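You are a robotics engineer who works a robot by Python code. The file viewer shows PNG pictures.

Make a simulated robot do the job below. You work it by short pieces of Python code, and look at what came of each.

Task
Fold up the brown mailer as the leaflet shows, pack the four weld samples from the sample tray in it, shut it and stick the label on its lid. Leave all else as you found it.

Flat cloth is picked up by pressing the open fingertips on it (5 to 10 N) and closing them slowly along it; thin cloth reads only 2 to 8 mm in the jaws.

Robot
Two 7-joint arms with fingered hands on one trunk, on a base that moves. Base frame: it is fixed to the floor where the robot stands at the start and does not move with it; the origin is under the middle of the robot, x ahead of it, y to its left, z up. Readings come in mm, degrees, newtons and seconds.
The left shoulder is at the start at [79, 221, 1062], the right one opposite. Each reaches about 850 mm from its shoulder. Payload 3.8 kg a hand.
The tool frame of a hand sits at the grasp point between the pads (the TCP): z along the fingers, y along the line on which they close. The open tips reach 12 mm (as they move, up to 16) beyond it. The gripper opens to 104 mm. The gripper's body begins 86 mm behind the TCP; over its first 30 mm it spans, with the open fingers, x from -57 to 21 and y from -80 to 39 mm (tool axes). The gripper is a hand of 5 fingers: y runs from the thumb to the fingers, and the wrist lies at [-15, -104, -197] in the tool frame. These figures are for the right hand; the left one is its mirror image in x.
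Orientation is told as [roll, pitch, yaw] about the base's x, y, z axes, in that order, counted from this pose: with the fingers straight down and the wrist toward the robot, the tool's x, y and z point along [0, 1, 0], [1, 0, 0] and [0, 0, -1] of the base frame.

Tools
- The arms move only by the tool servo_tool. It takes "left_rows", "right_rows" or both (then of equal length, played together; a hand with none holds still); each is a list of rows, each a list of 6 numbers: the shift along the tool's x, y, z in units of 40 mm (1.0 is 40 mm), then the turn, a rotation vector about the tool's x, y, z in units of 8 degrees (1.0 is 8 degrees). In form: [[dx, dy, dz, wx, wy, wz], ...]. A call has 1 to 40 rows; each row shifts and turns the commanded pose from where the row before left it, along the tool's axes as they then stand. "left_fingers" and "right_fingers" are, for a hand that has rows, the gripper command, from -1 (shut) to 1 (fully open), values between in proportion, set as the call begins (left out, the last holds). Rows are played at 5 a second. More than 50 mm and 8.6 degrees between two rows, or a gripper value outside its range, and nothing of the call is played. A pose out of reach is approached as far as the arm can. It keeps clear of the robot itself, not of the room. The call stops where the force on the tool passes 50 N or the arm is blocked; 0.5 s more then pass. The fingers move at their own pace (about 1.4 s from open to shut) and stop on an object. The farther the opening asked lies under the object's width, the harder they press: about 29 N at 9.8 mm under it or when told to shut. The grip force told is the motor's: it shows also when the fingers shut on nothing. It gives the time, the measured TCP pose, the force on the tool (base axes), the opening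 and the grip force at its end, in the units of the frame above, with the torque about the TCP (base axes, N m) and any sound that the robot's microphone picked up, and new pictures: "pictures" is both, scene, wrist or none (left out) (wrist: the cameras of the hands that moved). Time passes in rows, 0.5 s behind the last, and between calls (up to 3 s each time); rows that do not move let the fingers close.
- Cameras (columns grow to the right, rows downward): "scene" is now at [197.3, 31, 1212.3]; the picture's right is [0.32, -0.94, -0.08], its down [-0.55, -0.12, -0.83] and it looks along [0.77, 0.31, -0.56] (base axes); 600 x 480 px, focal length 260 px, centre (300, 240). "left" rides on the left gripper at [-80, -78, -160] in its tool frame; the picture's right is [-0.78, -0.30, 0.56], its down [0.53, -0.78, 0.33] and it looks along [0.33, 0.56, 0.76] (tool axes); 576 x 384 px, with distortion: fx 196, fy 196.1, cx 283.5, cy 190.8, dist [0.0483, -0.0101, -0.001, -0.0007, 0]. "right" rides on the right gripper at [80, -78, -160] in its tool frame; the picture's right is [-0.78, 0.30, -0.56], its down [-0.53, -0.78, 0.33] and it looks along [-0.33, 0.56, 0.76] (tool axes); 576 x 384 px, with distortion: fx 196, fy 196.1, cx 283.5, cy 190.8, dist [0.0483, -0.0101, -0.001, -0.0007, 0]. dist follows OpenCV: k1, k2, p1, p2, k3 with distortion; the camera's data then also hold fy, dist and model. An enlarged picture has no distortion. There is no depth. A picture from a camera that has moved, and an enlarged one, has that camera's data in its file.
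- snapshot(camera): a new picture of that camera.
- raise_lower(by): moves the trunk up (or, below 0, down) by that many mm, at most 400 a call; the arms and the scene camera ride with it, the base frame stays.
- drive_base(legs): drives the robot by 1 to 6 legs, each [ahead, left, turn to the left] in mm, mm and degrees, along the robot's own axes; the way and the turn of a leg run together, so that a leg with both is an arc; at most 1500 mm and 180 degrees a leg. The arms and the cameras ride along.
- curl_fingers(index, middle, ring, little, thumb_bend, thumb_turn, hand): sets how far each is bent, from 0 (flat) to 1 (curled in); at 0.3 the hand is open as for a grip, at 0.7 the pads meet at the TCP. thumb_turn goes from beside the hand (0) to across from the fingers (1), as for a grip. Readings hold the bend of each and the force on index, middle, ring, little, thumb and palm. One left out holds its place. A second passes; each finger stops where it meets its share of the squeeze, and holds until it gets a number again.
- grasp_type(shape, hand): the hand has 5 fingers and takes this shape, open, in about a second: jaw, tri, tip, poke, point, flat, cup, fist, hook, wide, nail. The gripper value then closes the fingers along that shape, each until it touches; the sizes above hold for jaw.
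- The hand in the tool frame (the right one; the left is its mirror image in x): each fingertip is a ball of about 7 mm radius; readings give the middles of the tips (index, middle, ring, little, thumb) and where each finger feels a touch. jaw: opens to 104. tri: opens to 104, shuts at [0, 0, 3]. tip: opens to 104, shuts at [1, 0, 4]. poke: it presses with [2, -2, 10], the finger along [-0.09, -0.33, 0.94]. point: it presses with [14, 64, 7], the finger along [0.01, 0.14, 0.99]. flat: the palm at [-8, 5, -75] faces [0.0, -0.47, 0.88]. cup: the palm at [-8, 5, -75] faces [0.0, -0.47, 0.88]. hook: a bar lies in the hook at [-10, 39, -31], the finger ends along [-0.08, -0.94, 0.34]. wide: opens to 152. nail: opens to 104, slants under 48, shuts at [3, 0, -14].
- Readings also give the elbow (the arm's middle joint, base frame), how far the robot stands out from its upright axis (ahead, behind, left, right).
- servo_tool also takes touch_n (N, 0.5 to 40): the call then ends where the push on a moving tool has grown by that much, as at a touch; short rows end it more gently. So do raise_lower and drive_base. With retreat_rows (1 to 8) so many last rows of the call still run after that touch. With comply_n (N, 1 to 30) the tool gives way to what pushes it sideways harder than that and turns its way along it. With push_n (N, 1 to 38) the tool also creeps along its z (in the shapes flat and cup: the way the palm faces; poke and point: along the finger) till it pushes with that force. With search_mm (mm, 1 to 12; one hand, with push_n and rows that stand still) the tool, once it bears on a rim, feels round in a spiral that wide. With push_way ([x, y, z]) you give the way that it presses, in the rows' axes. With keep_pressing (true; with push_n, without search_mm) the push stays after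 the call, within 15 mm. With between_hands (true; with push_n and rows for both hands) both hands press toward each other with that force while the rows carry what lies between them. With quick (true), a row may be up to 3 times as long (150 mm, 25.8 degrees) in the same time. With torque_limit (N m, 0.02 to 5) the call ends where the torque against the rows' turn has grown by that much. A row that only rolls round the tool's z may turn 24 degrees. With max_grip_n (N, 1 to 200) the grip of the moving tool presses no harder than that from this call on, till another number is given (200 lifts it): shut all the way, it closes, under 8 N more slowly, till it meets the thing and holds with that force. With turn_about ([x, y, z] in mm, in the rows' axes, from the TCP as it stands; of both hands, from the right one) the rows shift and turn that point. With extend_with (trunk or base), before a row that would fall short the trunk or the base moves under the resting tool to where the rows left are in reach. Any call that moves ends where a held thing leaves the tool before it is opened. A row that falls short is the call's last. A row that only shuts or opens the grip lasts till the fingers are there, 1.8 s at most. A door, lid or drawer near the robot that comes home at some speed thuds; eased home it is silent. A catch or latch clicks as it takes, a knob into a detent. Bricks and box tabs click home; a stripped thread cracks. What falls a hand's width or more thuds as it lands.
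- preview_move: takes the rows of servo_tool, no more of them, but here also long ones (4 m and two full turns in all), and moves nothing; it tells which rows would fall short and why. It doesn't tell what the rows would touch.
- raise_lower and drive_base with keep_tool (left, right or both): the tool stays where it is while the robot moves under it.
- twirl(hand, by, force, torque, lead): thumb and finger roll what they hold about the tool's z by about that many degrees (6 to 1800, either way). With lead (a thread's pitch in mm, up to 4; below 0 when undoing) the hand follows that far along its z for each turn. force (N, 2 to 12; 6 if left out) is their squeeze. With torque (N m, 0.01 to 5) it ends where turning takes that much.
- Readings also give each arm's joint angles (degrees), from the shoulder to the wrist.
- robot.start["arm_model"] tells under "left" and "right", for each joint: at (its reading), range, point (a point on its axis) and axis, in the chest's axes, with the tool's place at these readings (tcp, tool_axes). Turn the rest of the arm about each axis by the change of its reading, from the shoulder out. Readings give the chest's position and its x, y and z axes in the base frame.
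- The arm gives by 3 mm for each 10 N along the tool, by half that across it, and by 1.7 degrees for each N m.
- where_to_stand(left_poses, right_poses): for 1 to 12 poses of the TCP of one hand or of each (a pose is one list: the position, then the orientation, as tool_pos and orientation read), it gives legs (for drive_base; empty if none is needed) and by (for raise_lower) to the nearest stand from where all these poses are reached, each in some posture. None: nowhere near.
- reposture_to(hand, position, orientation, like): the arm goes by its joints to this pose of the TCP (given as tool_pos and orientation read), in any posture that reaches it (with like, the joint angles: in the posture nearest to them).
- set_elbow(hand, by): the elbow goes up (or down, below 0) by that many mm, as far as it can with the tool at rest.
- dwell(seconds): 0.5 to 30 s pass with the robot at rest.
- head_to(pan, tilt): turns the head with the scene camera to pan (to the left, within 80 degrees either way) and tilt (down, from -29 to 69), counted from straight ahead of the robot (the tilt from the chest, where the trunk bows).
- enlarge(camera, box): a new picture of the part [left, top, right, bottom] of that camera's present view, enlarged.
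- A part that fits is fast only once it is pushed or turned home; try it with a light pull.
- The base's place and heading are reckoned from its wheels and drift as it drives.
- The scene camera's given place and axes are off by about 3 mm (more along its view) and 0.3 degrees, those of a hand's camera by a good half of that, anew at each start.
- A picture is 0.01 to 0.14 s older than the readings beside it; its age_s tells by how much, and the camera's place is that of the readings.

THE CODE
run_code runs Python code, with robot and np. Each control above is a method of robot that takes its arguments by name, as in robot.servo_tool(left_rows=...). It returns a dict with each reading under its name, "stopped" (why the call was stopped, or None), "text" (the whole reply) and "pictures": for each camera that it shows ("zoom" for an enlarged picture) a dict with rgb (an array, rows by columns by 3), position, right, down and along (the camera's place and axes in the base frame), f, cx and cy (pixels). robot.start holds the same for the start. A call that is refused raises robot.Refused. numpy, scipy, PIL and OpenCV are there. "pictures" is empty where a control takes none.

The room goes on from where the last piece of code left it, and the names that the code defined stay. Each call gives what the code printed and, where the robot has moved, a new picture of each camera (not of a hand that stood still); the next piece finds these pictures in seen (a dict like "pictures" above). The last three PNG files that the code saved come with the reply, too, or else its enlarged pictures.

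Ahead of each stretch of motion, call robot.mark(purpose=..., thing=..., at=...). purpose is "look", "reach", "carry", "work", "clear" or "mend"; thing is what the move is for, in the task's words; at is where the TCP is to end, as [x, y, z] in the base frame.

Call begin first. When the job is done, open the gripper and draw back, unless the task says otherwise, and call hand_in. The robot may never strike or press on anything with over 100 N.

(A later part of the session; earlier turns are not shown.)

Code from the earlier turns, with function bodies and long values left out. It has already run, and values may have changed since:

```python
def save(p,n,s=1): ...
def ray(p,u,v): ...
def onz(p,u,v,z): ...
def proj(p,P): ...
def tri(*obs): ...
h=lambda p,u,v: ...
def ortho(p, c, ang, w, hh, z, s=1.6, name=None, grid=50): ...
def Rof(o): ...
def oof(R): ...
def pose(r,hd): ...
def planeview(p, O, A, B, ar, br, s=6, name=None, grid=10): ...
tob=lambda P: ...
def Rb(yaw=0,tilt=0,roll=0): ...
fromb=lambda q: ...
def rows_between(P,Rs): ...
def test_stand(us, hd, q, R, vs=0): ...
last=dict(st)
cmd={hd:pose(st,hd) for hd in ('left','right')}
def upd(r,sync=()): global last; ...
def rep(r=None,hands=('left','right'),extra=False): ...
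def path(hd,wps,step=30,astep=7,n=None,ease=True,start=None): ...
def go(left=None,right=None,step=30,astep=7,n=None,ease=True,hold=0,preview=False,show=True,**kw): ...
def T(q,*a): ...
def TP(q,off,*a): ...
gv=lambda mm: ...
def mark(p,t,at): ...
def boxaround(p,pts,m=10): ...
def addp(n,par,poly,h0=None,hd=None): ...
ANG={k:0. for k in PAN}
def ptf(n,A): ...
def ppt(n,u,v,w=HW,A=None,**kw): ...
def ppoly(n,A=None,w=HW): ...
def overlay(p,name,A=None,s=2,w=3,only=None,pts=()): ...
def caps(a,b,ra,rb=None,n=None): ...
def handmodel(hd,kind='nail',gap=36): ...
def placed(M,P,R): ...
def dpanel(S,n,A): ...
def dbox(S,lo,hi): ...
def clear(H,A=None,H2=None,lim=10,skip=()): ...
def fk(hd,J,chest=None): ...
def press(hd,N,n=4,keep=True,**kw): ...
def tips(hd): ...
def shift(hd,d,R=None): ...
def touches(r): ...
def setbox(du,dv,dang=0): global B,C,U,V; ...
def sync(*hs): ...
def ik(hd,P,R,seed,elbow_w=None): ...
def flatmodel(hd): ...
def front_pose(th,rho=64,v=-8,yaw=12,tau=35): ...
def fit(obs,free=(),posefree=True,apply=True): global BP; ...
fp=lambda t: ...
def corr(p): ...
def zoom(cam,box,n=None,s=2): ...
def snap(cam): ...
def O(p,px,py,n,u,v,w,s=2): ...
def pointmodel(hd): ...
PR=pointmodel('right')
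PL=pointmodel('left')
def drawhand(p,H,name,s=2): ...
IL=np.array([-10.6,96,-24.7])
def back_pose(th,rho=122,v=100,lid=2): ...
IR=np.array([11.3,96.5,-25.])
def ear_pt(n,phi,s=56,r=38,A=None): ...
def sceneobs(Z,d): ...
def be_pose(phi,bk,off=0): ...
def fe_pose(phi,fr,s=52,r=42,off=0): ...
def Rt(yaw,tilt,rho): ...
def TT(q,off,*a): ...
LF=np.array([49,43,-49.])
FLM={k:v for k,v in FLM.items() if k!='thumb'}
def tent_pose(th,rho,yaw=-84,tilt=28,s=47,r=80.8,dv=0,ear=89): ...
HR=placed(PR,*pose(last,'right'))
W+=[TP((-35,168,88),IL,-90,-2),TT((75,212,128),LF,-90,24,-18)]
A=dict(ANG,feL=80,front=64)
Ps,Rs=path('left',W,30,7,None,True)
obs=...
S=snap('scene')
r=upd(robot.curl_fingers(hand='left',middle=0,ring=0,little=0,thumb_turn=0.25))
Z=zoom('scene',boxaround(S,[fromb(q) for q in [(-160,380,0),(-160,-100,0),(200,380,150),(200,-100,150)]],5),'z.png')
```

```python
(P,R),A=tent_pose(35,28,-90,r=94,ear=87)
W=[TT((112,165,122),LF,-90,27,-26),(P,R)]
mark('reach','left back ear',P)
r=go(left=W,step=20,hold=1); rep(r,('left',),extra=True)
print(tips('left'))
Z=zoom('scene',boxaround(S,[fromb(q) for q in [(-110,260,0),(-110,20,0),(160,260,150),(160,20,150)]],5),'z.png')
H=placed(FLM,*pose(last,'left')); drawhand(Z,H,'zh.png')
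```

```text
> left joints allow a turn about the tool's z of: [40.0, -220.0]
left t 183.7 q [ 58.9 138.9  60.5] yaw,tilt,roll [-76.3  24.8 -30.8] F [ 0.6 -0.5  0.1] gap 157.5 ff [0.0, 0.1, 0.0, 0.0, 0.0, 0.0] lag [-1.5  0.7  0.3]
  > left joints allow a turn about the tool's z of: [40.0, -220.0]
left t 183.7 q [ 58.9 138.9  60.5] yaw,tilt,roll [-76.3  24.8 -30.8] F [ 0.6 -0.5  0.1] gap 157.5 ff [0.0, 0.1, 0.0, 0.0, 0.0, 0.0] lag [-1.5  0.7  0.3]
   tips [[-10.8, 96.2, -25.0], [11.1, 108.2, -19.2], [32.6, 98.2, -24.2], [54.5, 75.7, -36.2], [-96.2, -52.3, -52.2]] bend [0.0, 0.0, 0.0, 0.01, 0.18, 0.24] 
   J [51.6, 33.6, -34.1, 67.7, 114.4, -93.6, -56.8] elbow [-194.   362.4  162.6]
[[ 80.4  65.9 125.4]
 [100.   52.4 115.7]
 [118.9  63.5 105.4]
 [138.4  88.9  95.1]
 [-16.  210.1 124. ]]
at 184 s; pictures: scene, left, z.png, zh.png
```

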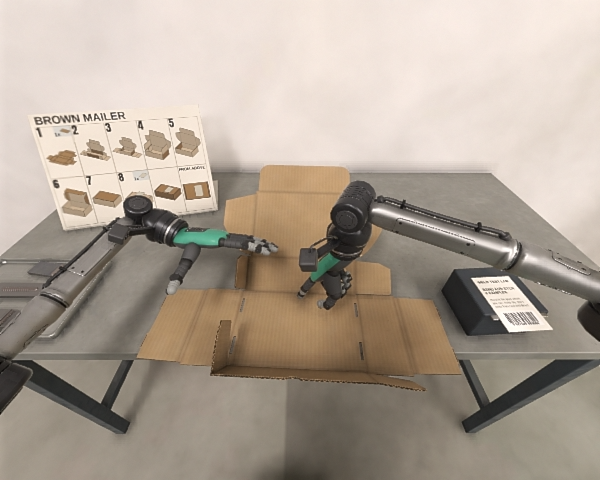

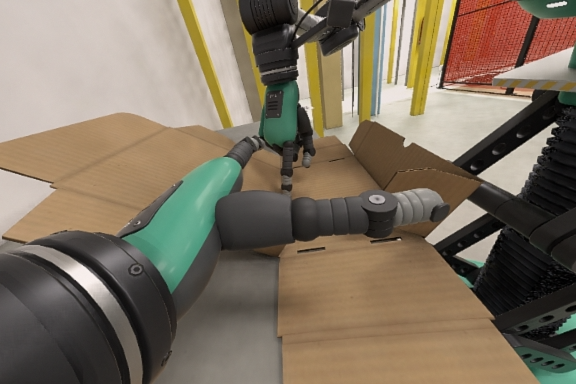

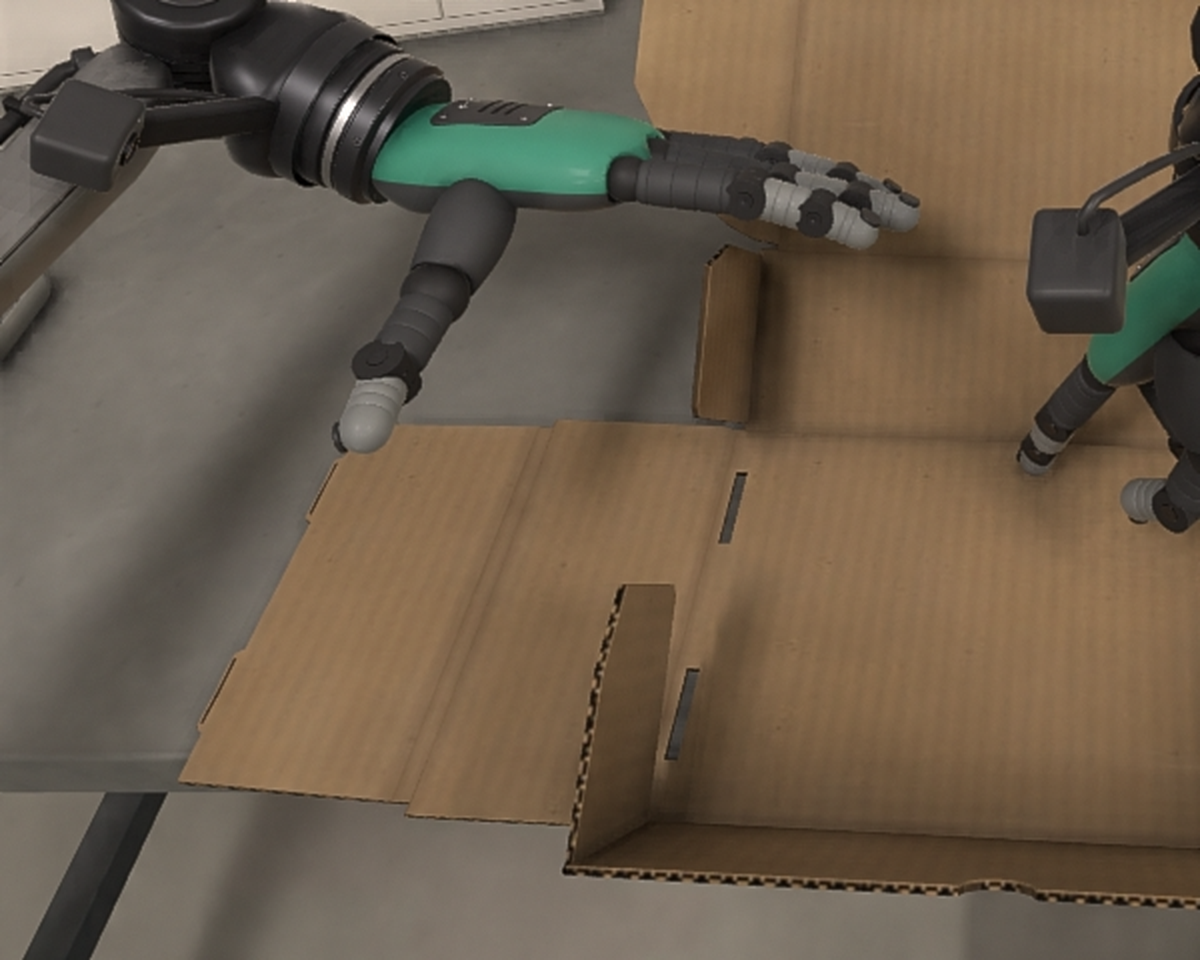

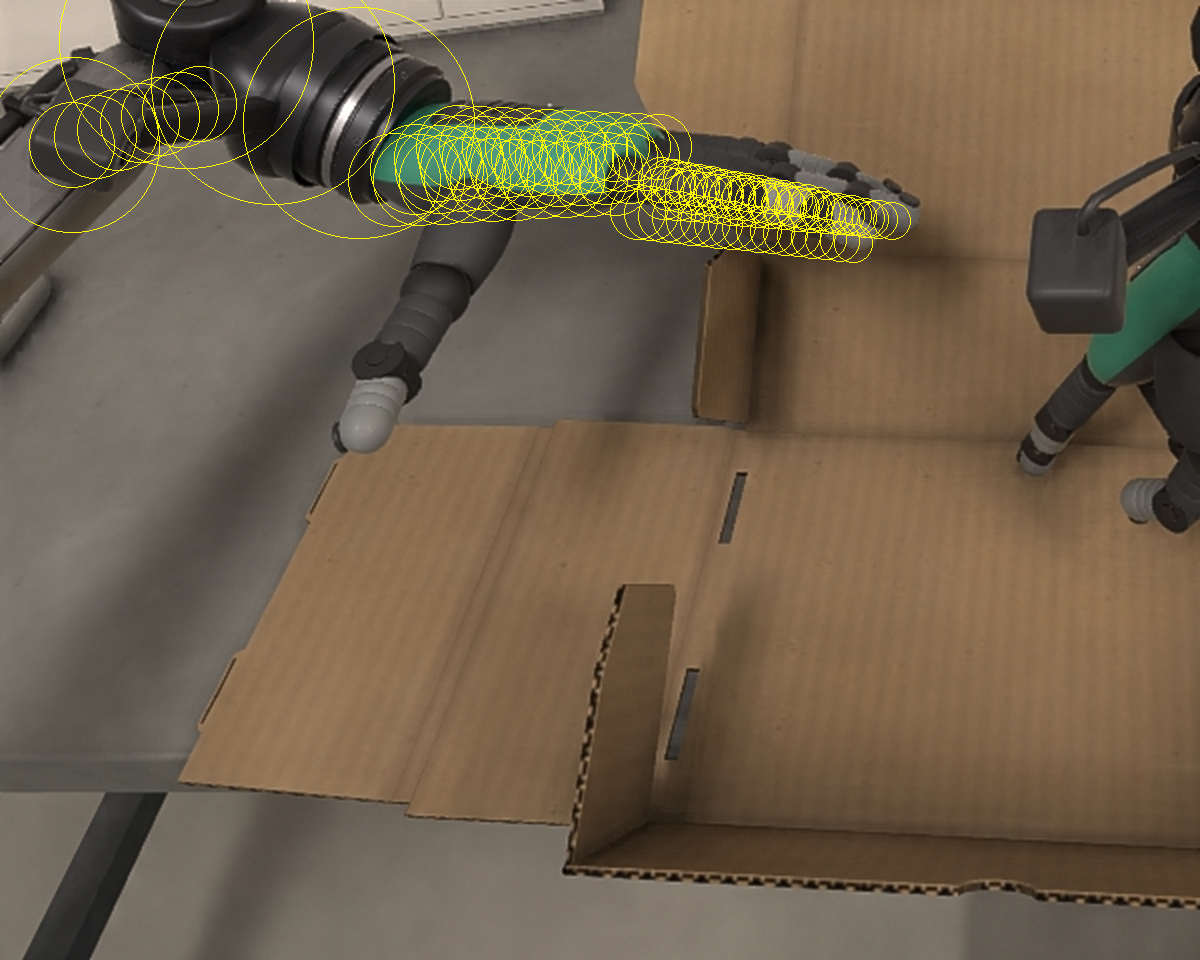

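```python
def fd(x,f,d,t=28):
    c,s=np.cos(np.radians(t)),np.sin(np.radians(t)); return np.array([x,f*c-d*s,f*s+d*c])
LF=fd(50.5,15,-73.5)
FLM['index']=np.vstack([caps(fd(-9,-8,-80),fd(-10,33,-75),10,9),caps(fd(-10,33,-75),(-10.8,96.2,-25),9,7)])
FLM['others']=np.vstack([np.vstack([caps(fd(x0,f0,-80),fd((x0+t[0])/2,f0+l,-75),10,9),caps(fd((x0+t[0])/2,f0+l,-75),t,9,7)]) for x0,f0,l,t in ((10,-2,45,(11.1,108.2,-19.2)),(29,-6,41,(32.6,98.2,-24.2)),(47,-14,32,(54.5,75.7,-36.2)))])
FLM['thumb']=caps((-8,-25,-92),(-96,-52,-52),16,8)
H=placed(FLM,*pose(last,'left')); drawhand(Z,{k:H[k] for k in ('index','others','thumb')},'zh.png')
HR=placed(PR,*pose(last,'right'))
for th in (60,75,90):
    print(th,clear(HR,dict(ANG,back=th,lid=0),lim=25,skip=('base',)))
for th,rho in ((35,34),(45,26),(55,19),(65,17),(75,17),(88,18)):
    (P,R),A=tent_pose(th,rho,-90,tilt=31,r=81.3,ear=87); A.update(front=59,feL=89)
    print(th,tob(P+R@LF).round(),clear(placed(FLM,P,R),A,HR,lim=8))
```

```text
60 [(4, 'index', 'back'), (19, 'palm', 'lid'), (20, 'others', 'back'), (20, 'others', 'lid'), (20, 'palm', 'back')]
75 [(-4, 'palm', 'lid'), (-2, 'others', 'lid'), (0, 'others', 'back'), (1, 'palm', 'back'), (3, 'index', 'back')]
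90 [(-15, 'palm', 'lid'), (-14, 'wrist', 'tuck'), (-13, 'wrist', 'lid'), (-10, 'others', 'back'), (-10, 'others', 'lid'), (-3, 'palm', 'back'), (2, 'index', 'back'), (5, 'wrist', 'leR'), (7, 'palm', 'leR'), (17, 'index', 'lid'), (19, 'others', 'leR')]
35 [120. 125.  87.] [(0, 'others', 'beL')]
45 [105. 125.  92.] [(0, 'others', 'beL')]
55 [ 89. 125.  95.] [(0, 'others', 'beL')]
65 [ 72. 125.  95.] [(0, 'others', 'beL')]
75 [ 56. 125.  92.] [(0, 'others', 'beL')]
88 [ 36. 125.  84.] [(0, 'others', 'beL')]
at 184 s; pictures: zh.png
```

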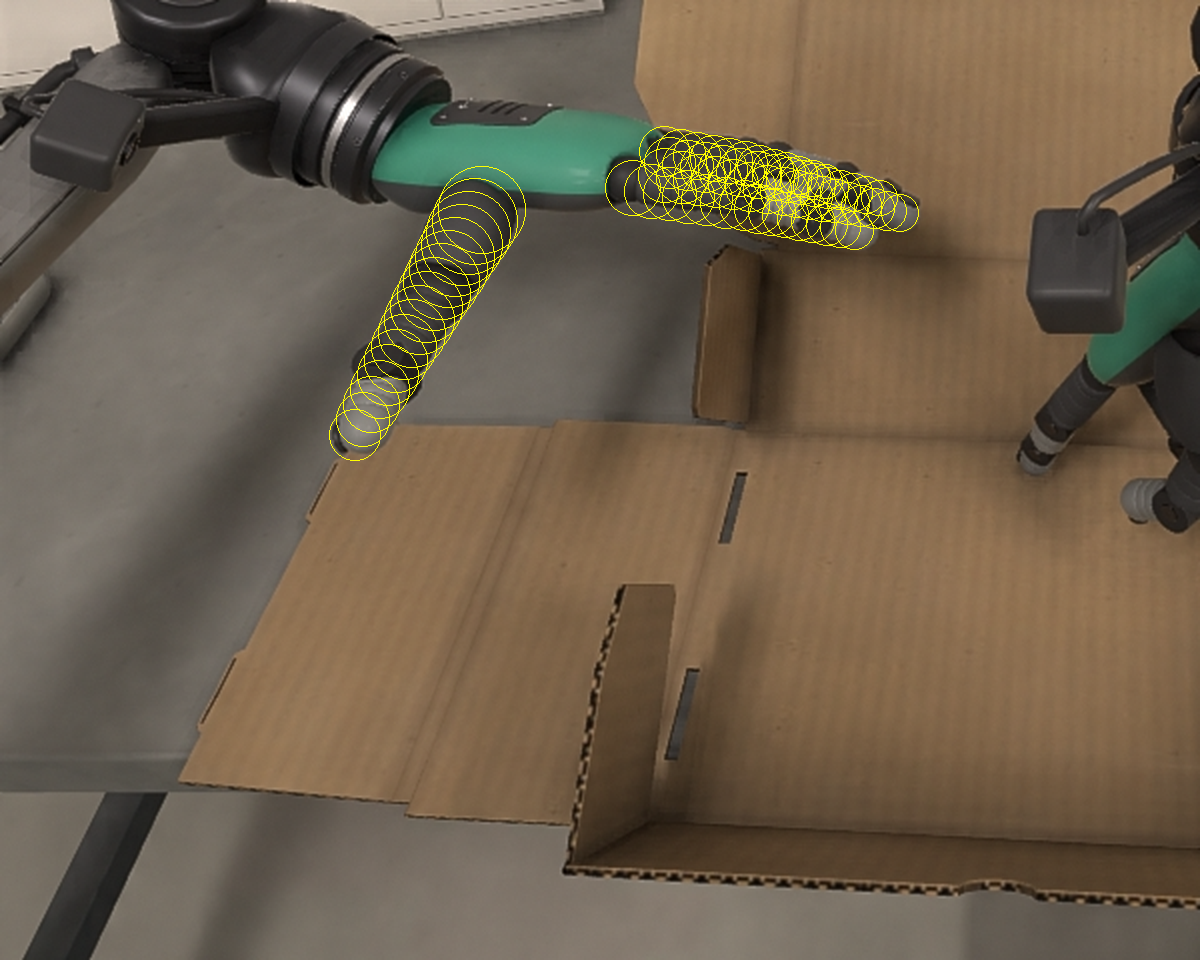

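```python
W=[tent_pose(th,rho,-90,tilt=31,r=81,ear=e,s=46)[0] for th,rho,e in ((35,33,87),(45,26,88),(55,19,90),(66,17,92))]
mark('work','back wall by its left ear',W[-1][0])
r=go(left=W,step=10,astep=4,hold=2,touch_n=10)
touches(r); rep(hands=('right',))
Z=zoom('scene',boxaround(S,[fromb(q) for q in [(-160,300,0),(-160,-300,0),(200,300,150),(200,-300,150)]],5),'z.png')
overlay(Z,'zo.png',dict(ANG,back=66,beL=92,lid=-2))
```

```text
> left joints allow a turn about the tool's z of: [110.0, -220.0]
left t 187.1 q [  1.7 132.2  38.7] yaw,tilt,roll [-79.8  29.6 -19.8] F [-0.2  0.1  1.2] gap 157.5 ff [0.0, 0.0, 0.0, 1.3, 0.0, 0.1] lag [-0.3 -0.6 -0.7]
['left_touch: [-, -, -, [52.9, 43.3, -59.2], -]', 'right_touch: [[12.6, 103.2, -25.9], -, -, -, -]']
  > left joints allow a turn about the tool's z of: [110.0, -220.0]
right t 187.1 q [ 18.5 -84.3  38.5] yaw,tilt,roll [ 52.2 -33.8  -0.1] F [ 2.1  3.7 13.4] gap 54.1 ff [13.9, 0.0, 0.1, 0.0, 0.0, 0.0] lag [-2.2 -2.   1.9]
at 187 s; pictures: scene, left, z.png, zo.png
```

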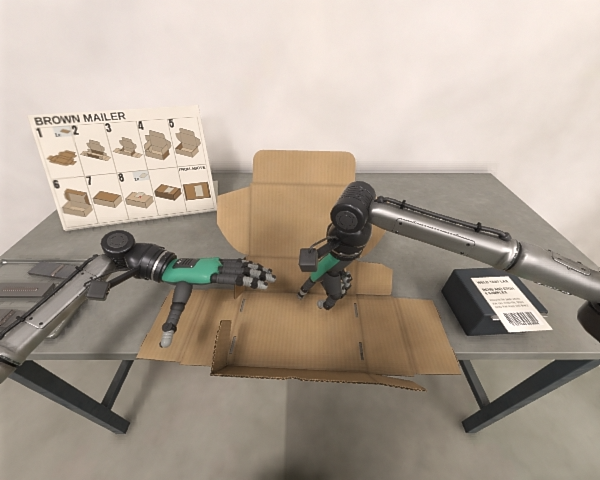

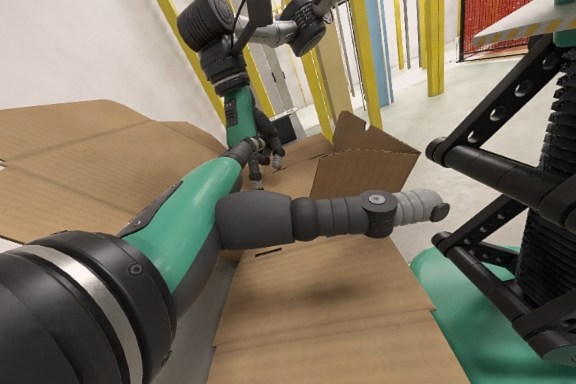

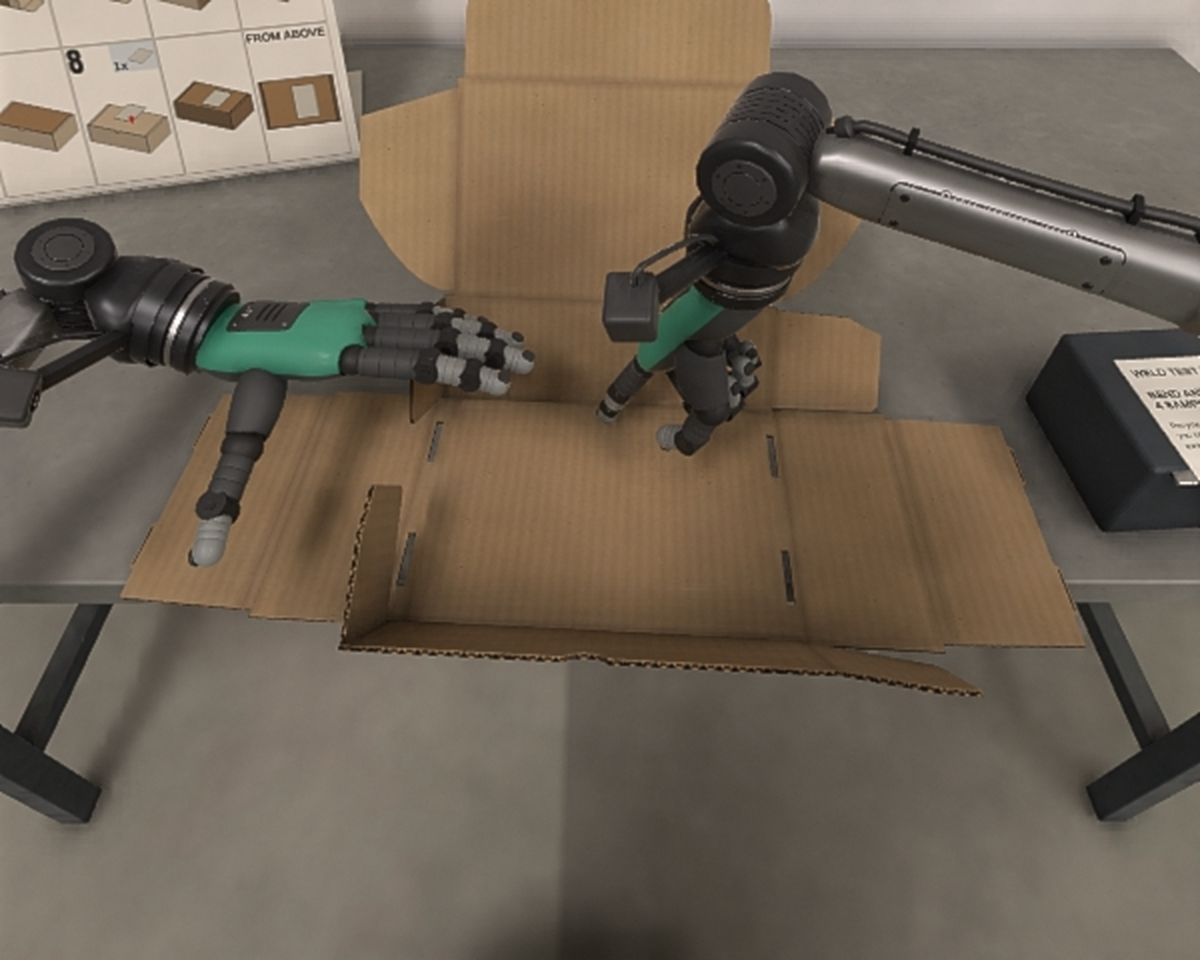

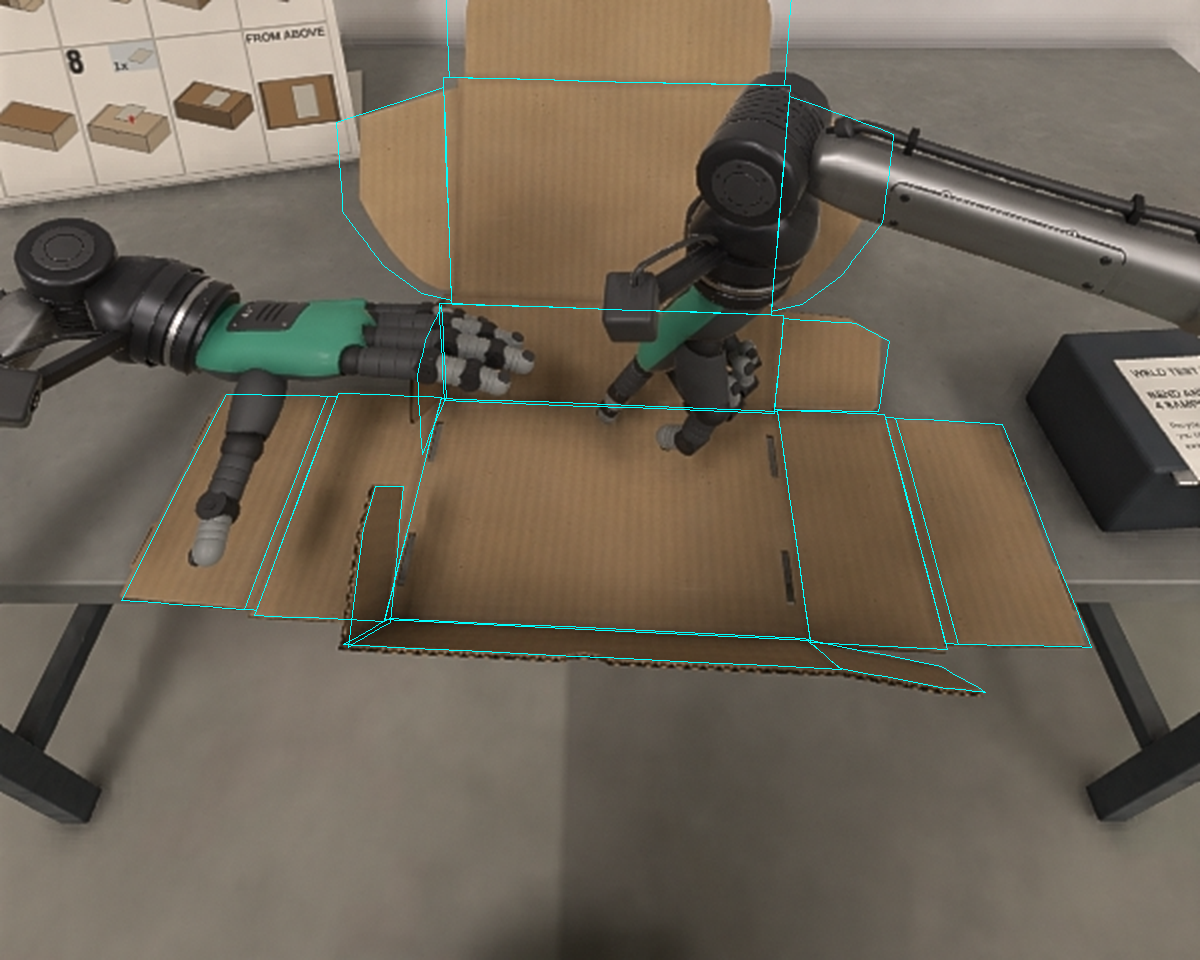

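```python
p,R=pose(last,'left'); cpt=tob(p+R@np.array([52.9,43.3,-59.2])); print(cpt)
obs=[(Z,411,422,2,'beL',83.4,198.6,1.5),(Z,880,338,2,'beR',140,-198.6,3),(Z,850,318,2,'beR',152.9,-173.8,3),(Z,877,410,2,'beR',83.4,-198.6,3),(Z,362,116,2,'leL',287,182.7,3),(Z,455,90,2,'leL',309.8,113.2,3),(Z,359,198,2,'leL',227.4,182.7,3)]
fit(obs,('back','beL','beR','lid','leL'),posefree=False)
Rr,t=ptf('beL',ANG); print('contact in ear coords', Rr.T@(cpt-t)-np.array([80.4,122.1,0]))
print(ppoly('beL'))
Z2=zoom('scene',boxaround(S,[fromb(q) for q in [(-10,190,0),(-10,50,0),(130,190,120),(130,50,120)]],5),'z.png'); overlay(Z2,'zo.png')
```

```text
[ 73.8 125.9  92.9]
pose [np.float64(-149.08786349175958), np.float64(-3.838907829777055), np.float64(-2.815812949431329)] {'back': np.float64(50.7), 'beL': np.float64(87.9), 'beR': np.float64(-2.7), 'lid': np.float64(6.3), 'leL': np.float64(1.0)} res [0.8 2.6 1.7 1.  1.7 2.3 2.7]
contact in ear coords [66.6 63.2  0. ]
[[ 82.3 122.1   3.8]
 [ 23.2 124.9  52.2]
 [ 59.1 124.9  96. ]
 [ 86.5 124.   90.3]
 [128.3 122.1  59.9]]
at 187 s; pictures: z.png, zo.png
```

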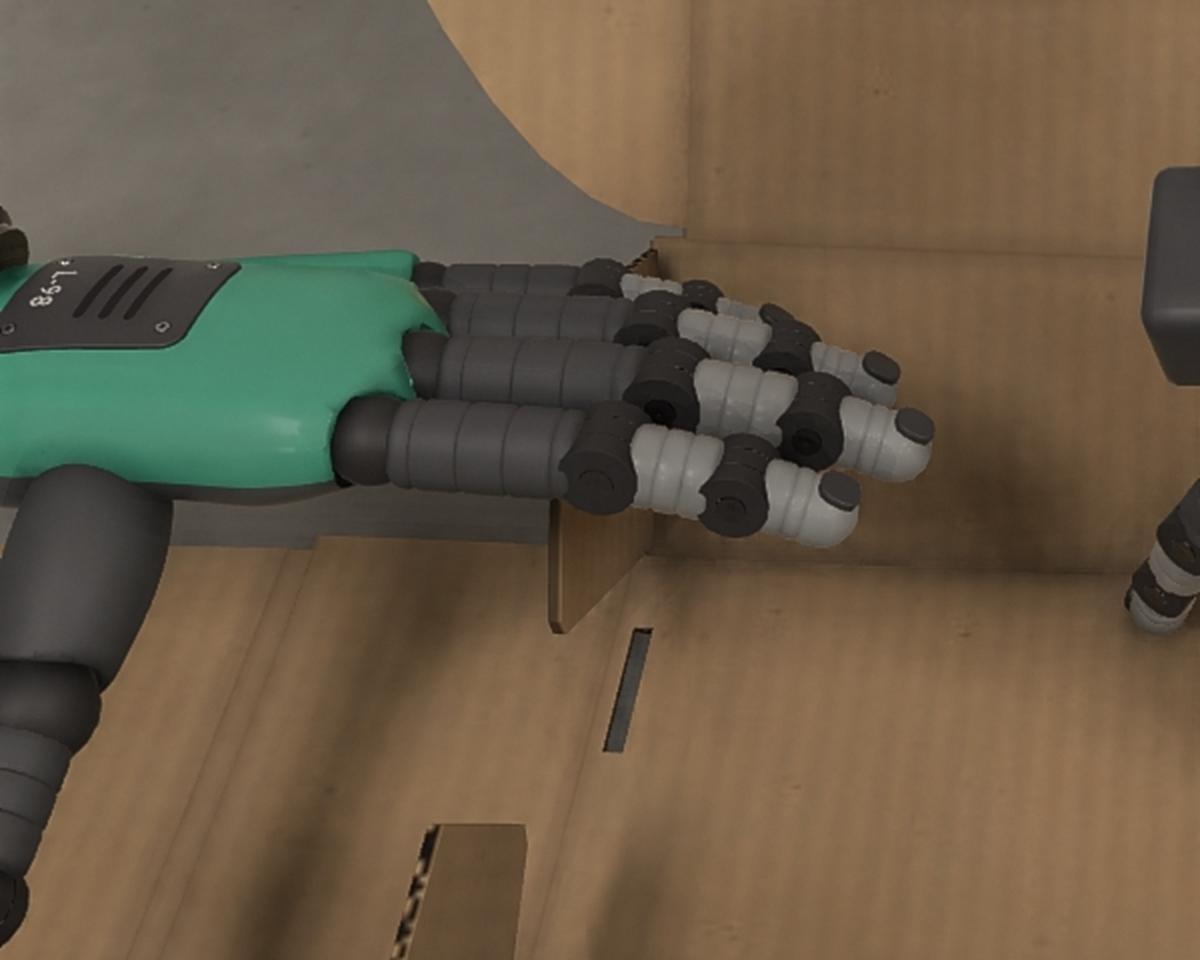

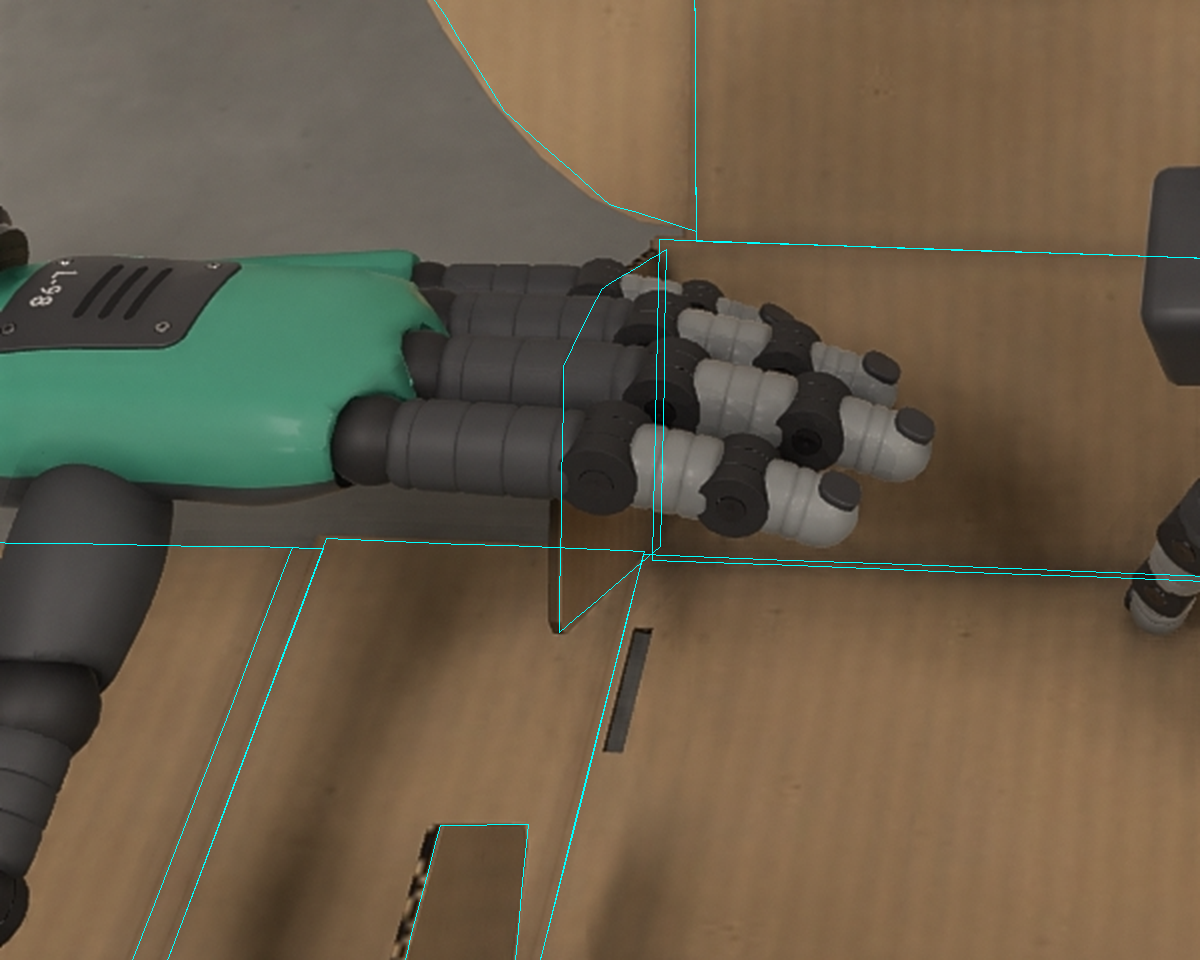

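```python
p,R=pose(last,'left')
cen=cpt+8.5*np.array([0.208,0,0.978]); LC=R.T@(fromb(cen)-p); print(LC)
ec=Rr.T@(cen-t); print(ec)
def tent2(th,rho,dr=0,ds=0,ear=88,tilt=31):
    A=dict(ANG,back=th,beL=ear,lid=0)
    Rr,t=ptf('beL',A); q=Rr@(ec+np.array([dr,ds,0]))+t
    return TT(q,LC,-90,tilt,-rho),A
W=[tent2(56,18,-1.2,-0.6,89)[0],tent2(62,19,-1.5,-0.8,90)[0],tent2(68,21,-1.5,-0.8,91)[0]]
mark('work','back wall by its left ear',W[-1][0])
r=go(left=W,step=6,astep=3,hold=2,touch_n=7)
touches(r); rep(hands=('right',))
Z=zoom('scene',boxaround(S,[fromb(q) for q in [(-160,300,0),(-160,-300,0),(200,300,150),(200,-300,150)]],5),'z.png')
overlay(Z,'zo.png',dict(ANG,back=68,beL=91,lid=0))
def contacts(hd,r=None):
    r=r or last; p,R=pose(last,hd); out={}
    l=[x for x in r['text'].split('\n') if x.startswith(hd+'_touch')][0].split(':',1)[1].replace('-,','None,').replace('-]','None]')
    for n,c in zip(('index','middle','ring','little','thumb'),eval(l)):
        if c is not None: out[n]=tob(p+R@np.array(c)).round(1)
    return out
c=contacts('left'); print(c)
```

```text
[ 52.1  47.7 -66.4]
[154.5 189.2   0.1]
  > left joints allow a turn about the tool's z of: [120.0, -210.0]
left t 189.5 q [-33.3 128.3  38.8] yaw,tilt,roll [-78.   29.1 -23.9] F [-0.3  0.9  2.8] gap 157.5 ff [0.1, 0.1, 0.0, 2.3, 0.0, 0.0] lag [ 1.5  0.7 -2.6]
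['left_touch: [-, -, -, [56.4, 41.4, -60.9], -]', 'right_touch: [[12.4, 102.4, -26.8], -, -, -, -]']
  > left joints allow a turn about the tool's z of: [120.0, -210.0]
right t 189.5 q [ 18.2 -84.2  38.5] yaw,tilt,roll [ 52.2 -33.8  -0. ] F [ 2.2  4.2 13.9] gap 54.1 ff [13.7, 0.0, 0.0, 0.0, 0.1, 0.1] lag [-1.9 -2.1  1.9]
{'little': array([ 45.5, 124.4,  87.6])}
at 190 s; pictures: scene, left, z.png, zo.png
```

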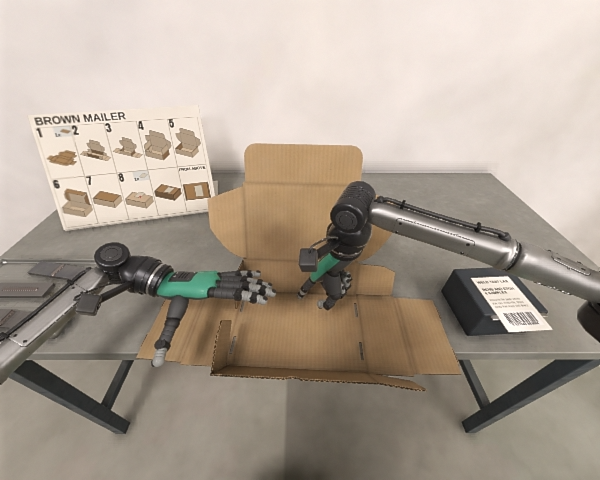

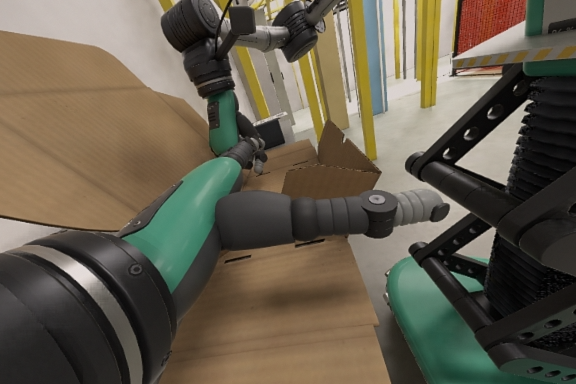

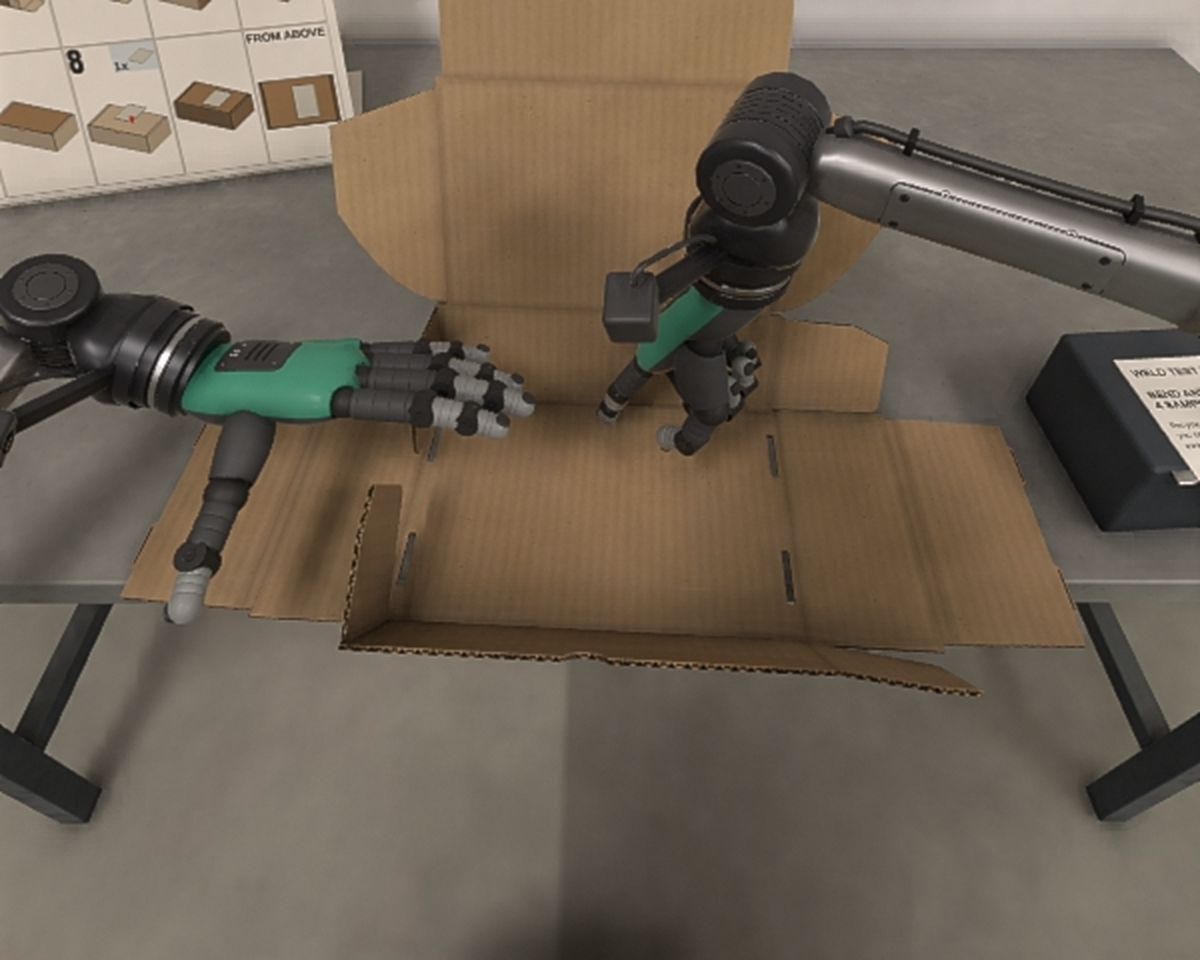

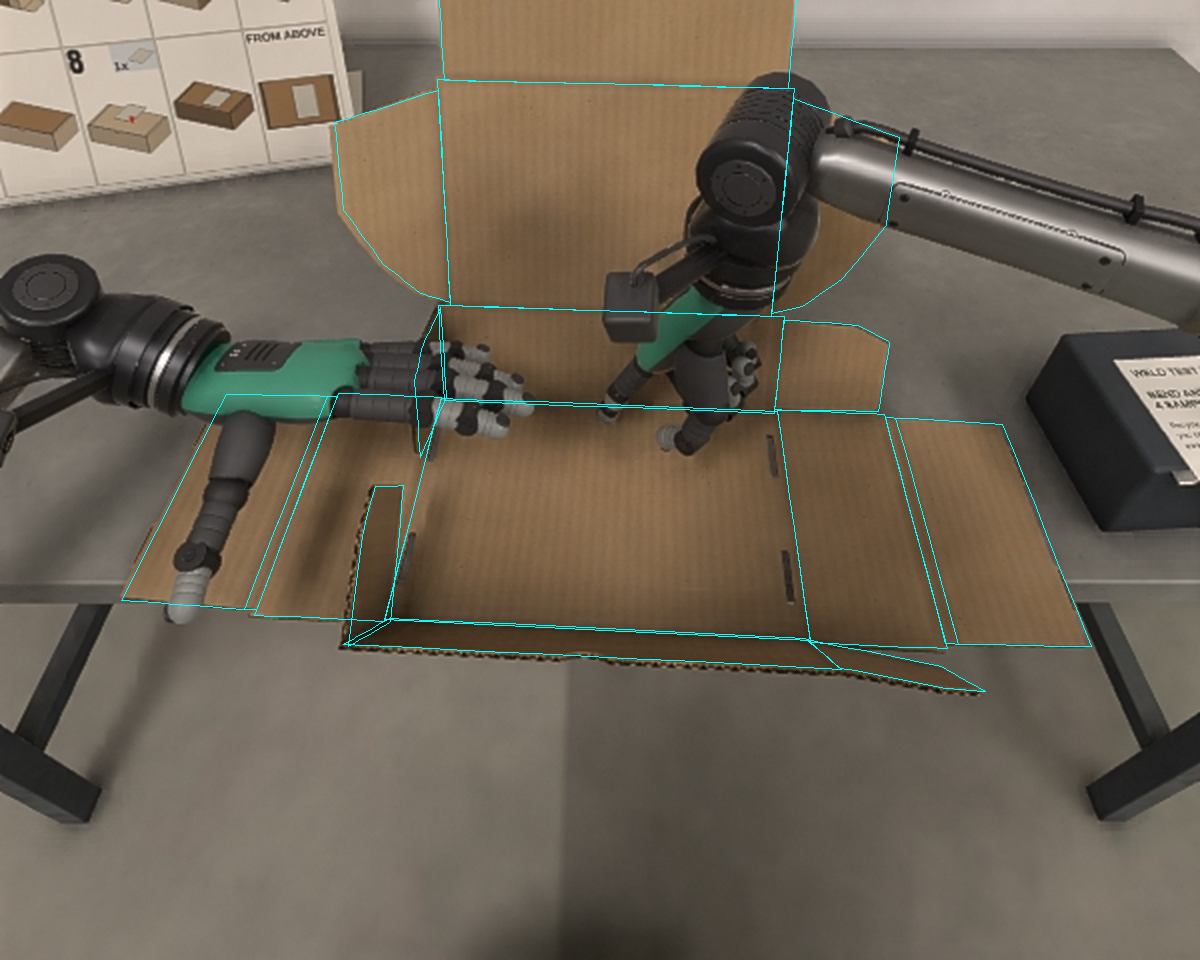

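```python
ANG.update(back=67,beL=90,lid=2,leL=4)
def fw_pose(th,v,yaw,tilt,r=62,off=0):
    A=dict(ANG,front=th,back=90,lid=0)
    return TP(ppt('front',-80.4-r,v,-7.5-off,A),IR,yaw,tilt),A
HL=placed(FLM,*tent2(90,30)[0])
print(clear(HL,dict(ANG,back=90,lid=0),lim=10))
for v,yaw,tilt in ((40,60,-25),(40,70,-25),(40,55,-15),(20,60,-25),(50,50,-30),(40,40,-30)):
    J=np.array(last['right_joint angles'])
    for th,off in ((59,14),(59,0),(75,0),(90,0)):
        (P,R),A=fw_pose(th,v,yaw,tilt,off=off)
        J,e,el=ik('right',P,R,J)
        print((v,yaw,tilt),th,off,tob(P+R@IR).round(),clear(placed(PR,P,R),A,HL,lim=8),J.round(),round(e,1))
```

```text
[(-3, 'others', 'beL'), (1, 'index', 'feL'), (9, 'others', 'feL')]
(40, 60, -25) 59 14 [-132.   40.   43.] [(7, 'index', 'front')] [ 73.  40. -80. 142.  64. -92.  40.] 0.0
(40, 60, -25) 59 0 [-120.   40.   50.] [(-6, 'index', 'front')] [ 74.  40. -78. 140.  66. -92.  38.] 0.0
(40, 60, -25) 75 0 [-105.   40.   59.] [(-2, 'index', 'front')] [ 75.  40. -76. 138.  69. -92.  36.] 0.0
(40, 60, -25) 90 0 [-89.  40.  63.] [(-1, 'index', 'front')] [ 76.  40. -75. 135.  70. -92.  33.] 0.0
(40, 70, -25) 59 14 [-132.   40.   43.] [(5, 'index', 'front'), (5, 'others', 'front')] [ 74.  41. -79. 139.  68. -89.  27.] 0.0
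(40, 70, -25) 59 0 [-120.   40.   50.] [(-7, 'index', 'front')] [ 75.  41. -78. 137.  70. -89.  25.] 0.0
(40, 70, -25) 75 0 [-105.   40.   59.] [(-2, 'index', 'front')] [ 76.  41. -76. 135.  72. -90.  23.] 0.0
(40, 70, -25) 90 0 [-89.  40.  63.] [(-1, 'index', 'front')] [ 77.  41. -76. 132.  73. -89.  20.] 0.0
(40, 55, -15) 59 14 [-132.   40.   43.] [(6, 'others', 'front')] [ 62.  43. -77. 144.  52. -89.  41.] 17.6
(40, 55, -15) 59 0 [-120.   40.   50.] [(-4, 'index', 'front'), (6, 'others', 'front')] [ 61.  43. -73. 144.  53. -89.  39.] 12.7
(40, 55, -15) 75 0 [-105.   40.   59.] [(-2, 'index', 'front')] [ 59.  44. -69. 144.  54. -90.  37.] 6.2
(40, 55, -15) 90 0 [-89.  40.  63.] [(-1, 'index', 'front')] [ 60.  45. -67. 143.  55. -89.  35.] 0.0
(20, 60, -25) 59 14 [-132.   20.   43.] [(7, 'index', 'front')] [ 72.  45. -79. 144.  65. -91.  37.] 0.2
(20, 60, -25) 59 0 [-120.   20.   50.] [(-6, 'index', 'front')] [ 73.  45. -77. 142.  67. -91.  36.] 0.0
(20, 60, -25) 75 0 [-105.   20.   59.] [(-2, 'index', 'front')] [ 74.  45. -75. 140.  70. -91.  34.] 0.0
(20, 60, -25) 90 0 [-89.  20.  63.] [(-1, 'index', 'front')] [ 75.  45. -74. 138.  71. -91.  31.] 0.0
(50, 50, -30) 59 14 [-132.   50.   43.] [(7, 'index', 'front')] [ 74.  31. -80. 138.  67. -99.  54.] 0.0
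(50, 50, -30) 59 0 [-120.   50.   50.] [(-6, 'index', 'front')] [ 75.  32. -78. 136.  69. -99.  52.] 0.0
(50, 50, -30) 75 0 [-105.   50.   59.] [(-2, 'index', 'front')] [ 76.  32. -77. 134.  71. -99.  50.] 0.0
(50, 50, -30) 90 0 [-89.  50.  63.] [(-2, 'index', 'front')] [ 77.  32. -76. 132.  72. -99.  47.] 0.0
(40, 40, -30) 59 14 [-132.   40.   43.] [(8, 'index', 'front')] [  73.   31.  -80.  140.   66. -102.   66.] 0.0
(40, 40, -30) 59 0 [-120.   40.   50.] [(-6, 'index', 'front')] [  74.   31.  -78.  139.   68. -102.   64.] 0.0
(40, 40, -30) 75 0 [-105.   40.   59.] [(-2, 'index', 'front')] [  75.   32.  -76.  137.   70. -102.   62.] 0.0
(40, 40, -30) 90 0 [-89.  40.  63.] [(-2, 'index', 'front')] [  76.   32.  -75.  134.   71. -102.   59.] 0.0
at 190 s; pictures: none, as the robot has not moved
```

```python
WR=[TP((58,-6,42),IR,52,-34),TP((-15,2,102),IR,54,-32),TP((-105,25,120),IR,57,-30),TP((-146,40,92),IR,58,-30),TP((-138,40,50),IR,58,-30)]
Ps,Rs=path('right',WR,30,7,None,True); n=len(Ps)-1
l0=cmd['left']
WL=[tent2(th,rho,-2,-1,e)[0] for th,rho,e in ((72,23,91),(77,25,92),(83,28,93))]
PsL,RsL=path('left',WL,30,7,n-3,True); PsL=np.vstack([[PsL[0]]*3,PsL]); RsL=np.concatenate([[RsL[0]]*3,RsL])
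for i,(P,R) in enumerate(zip(Ps,Rs)):
    A=dict(ANG,back=np.interp(i,[3,n],[67,83]))
    print(i,tob(P+R@IR).round(),clear(placed(PR,P,R),A,placed(FLM,PsL[i],RsL[i]),lim=10))
def play(L=None,Rr=None,hold=0,**kw):
    rows={}
    if L is not None: rows['left_rows']=rows_between(*L)+[[0]*6]*hold
    if Rr is not None: rows['right_rows']=rows_between(*Rr)+[[0]*6]*hold
    r=upd(robot.servo_tool(**rows,**kw))
    for hd,tr in (('left',L),('right',Rr)):
        if tr is not None: cmd[hd]=pose(last,hd) if r['stopped'] else (tr[0][-1],tr[1][-1])
    rep(r,tuple(h for h,t in (('left',L),('right',Rr)) if t is not None)); return r
```

```text
0 [63. -5.  6.] [(-3, 'index', 'base'), (8, 'index', 'back')]
1 [61. -5. 20.] []
2 [53. -5. 46.] []
3 [30. -3. 65.] []
4 [ 8. -0. 83.] []
5 [-15.   2. 102.] []
6 [-43.   9. 108.] []
7 [-72.  16. 113.] []
8 [-100.   24.  119.] []
9 [-124.   32.  107.] []
10 [-146.   40.   91.] []
11 [-141.   40.   64.] []
12 [-138.   40.   50.] []
at 190 s; pictures: none, as the robot has not moved
```

```python
mark('reach','front wall',Ps[-1])
r=play((PsL,RsL),(Ps,Rs),hold=1)
print(contacts('left'))
Z=zoom('scene',boxaround(S,[fromb(q) for q in [(-160,300,0),(-160,-300,0),(200,300,150),(200,-300,150)]],5),'z.png')
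overlay(Z,'zo.png',dict(ANG,back=83,beL=92,lid=0))
```

```text
> left joints allow a turn about the tool's z of: [120.0, -210.0]
  > right joints allow a turn about the tool's z of: [140.0, -210.0]
left t 192.8 q [-58.5 126.5  34.5] yaw,tilt,roll [-74.6  27.5 -31.6] F [-1.  -0.7  2.3] gap 157.4 ff [0.0, 0.0, 0.0, 2.7, 0.0, 0.0] lag [-2.1  0.2 -0.9]
right t 192.8 q [-180.7  -47.2   72.1] yaw,tilt,roll [ 57.1 -32.4   0. ] F [-0.3 -1.  -0.1] gap 51.1 ff [0.0, 0.1, 0.0, 0.1, 0.1, 0.0] lag [ 1.3 -0.2  4.5]
{'little': array([ 23.5, 121.5,  72.1])}
at 193 s; pictures: scene, right, left, z.png, zo.png
```

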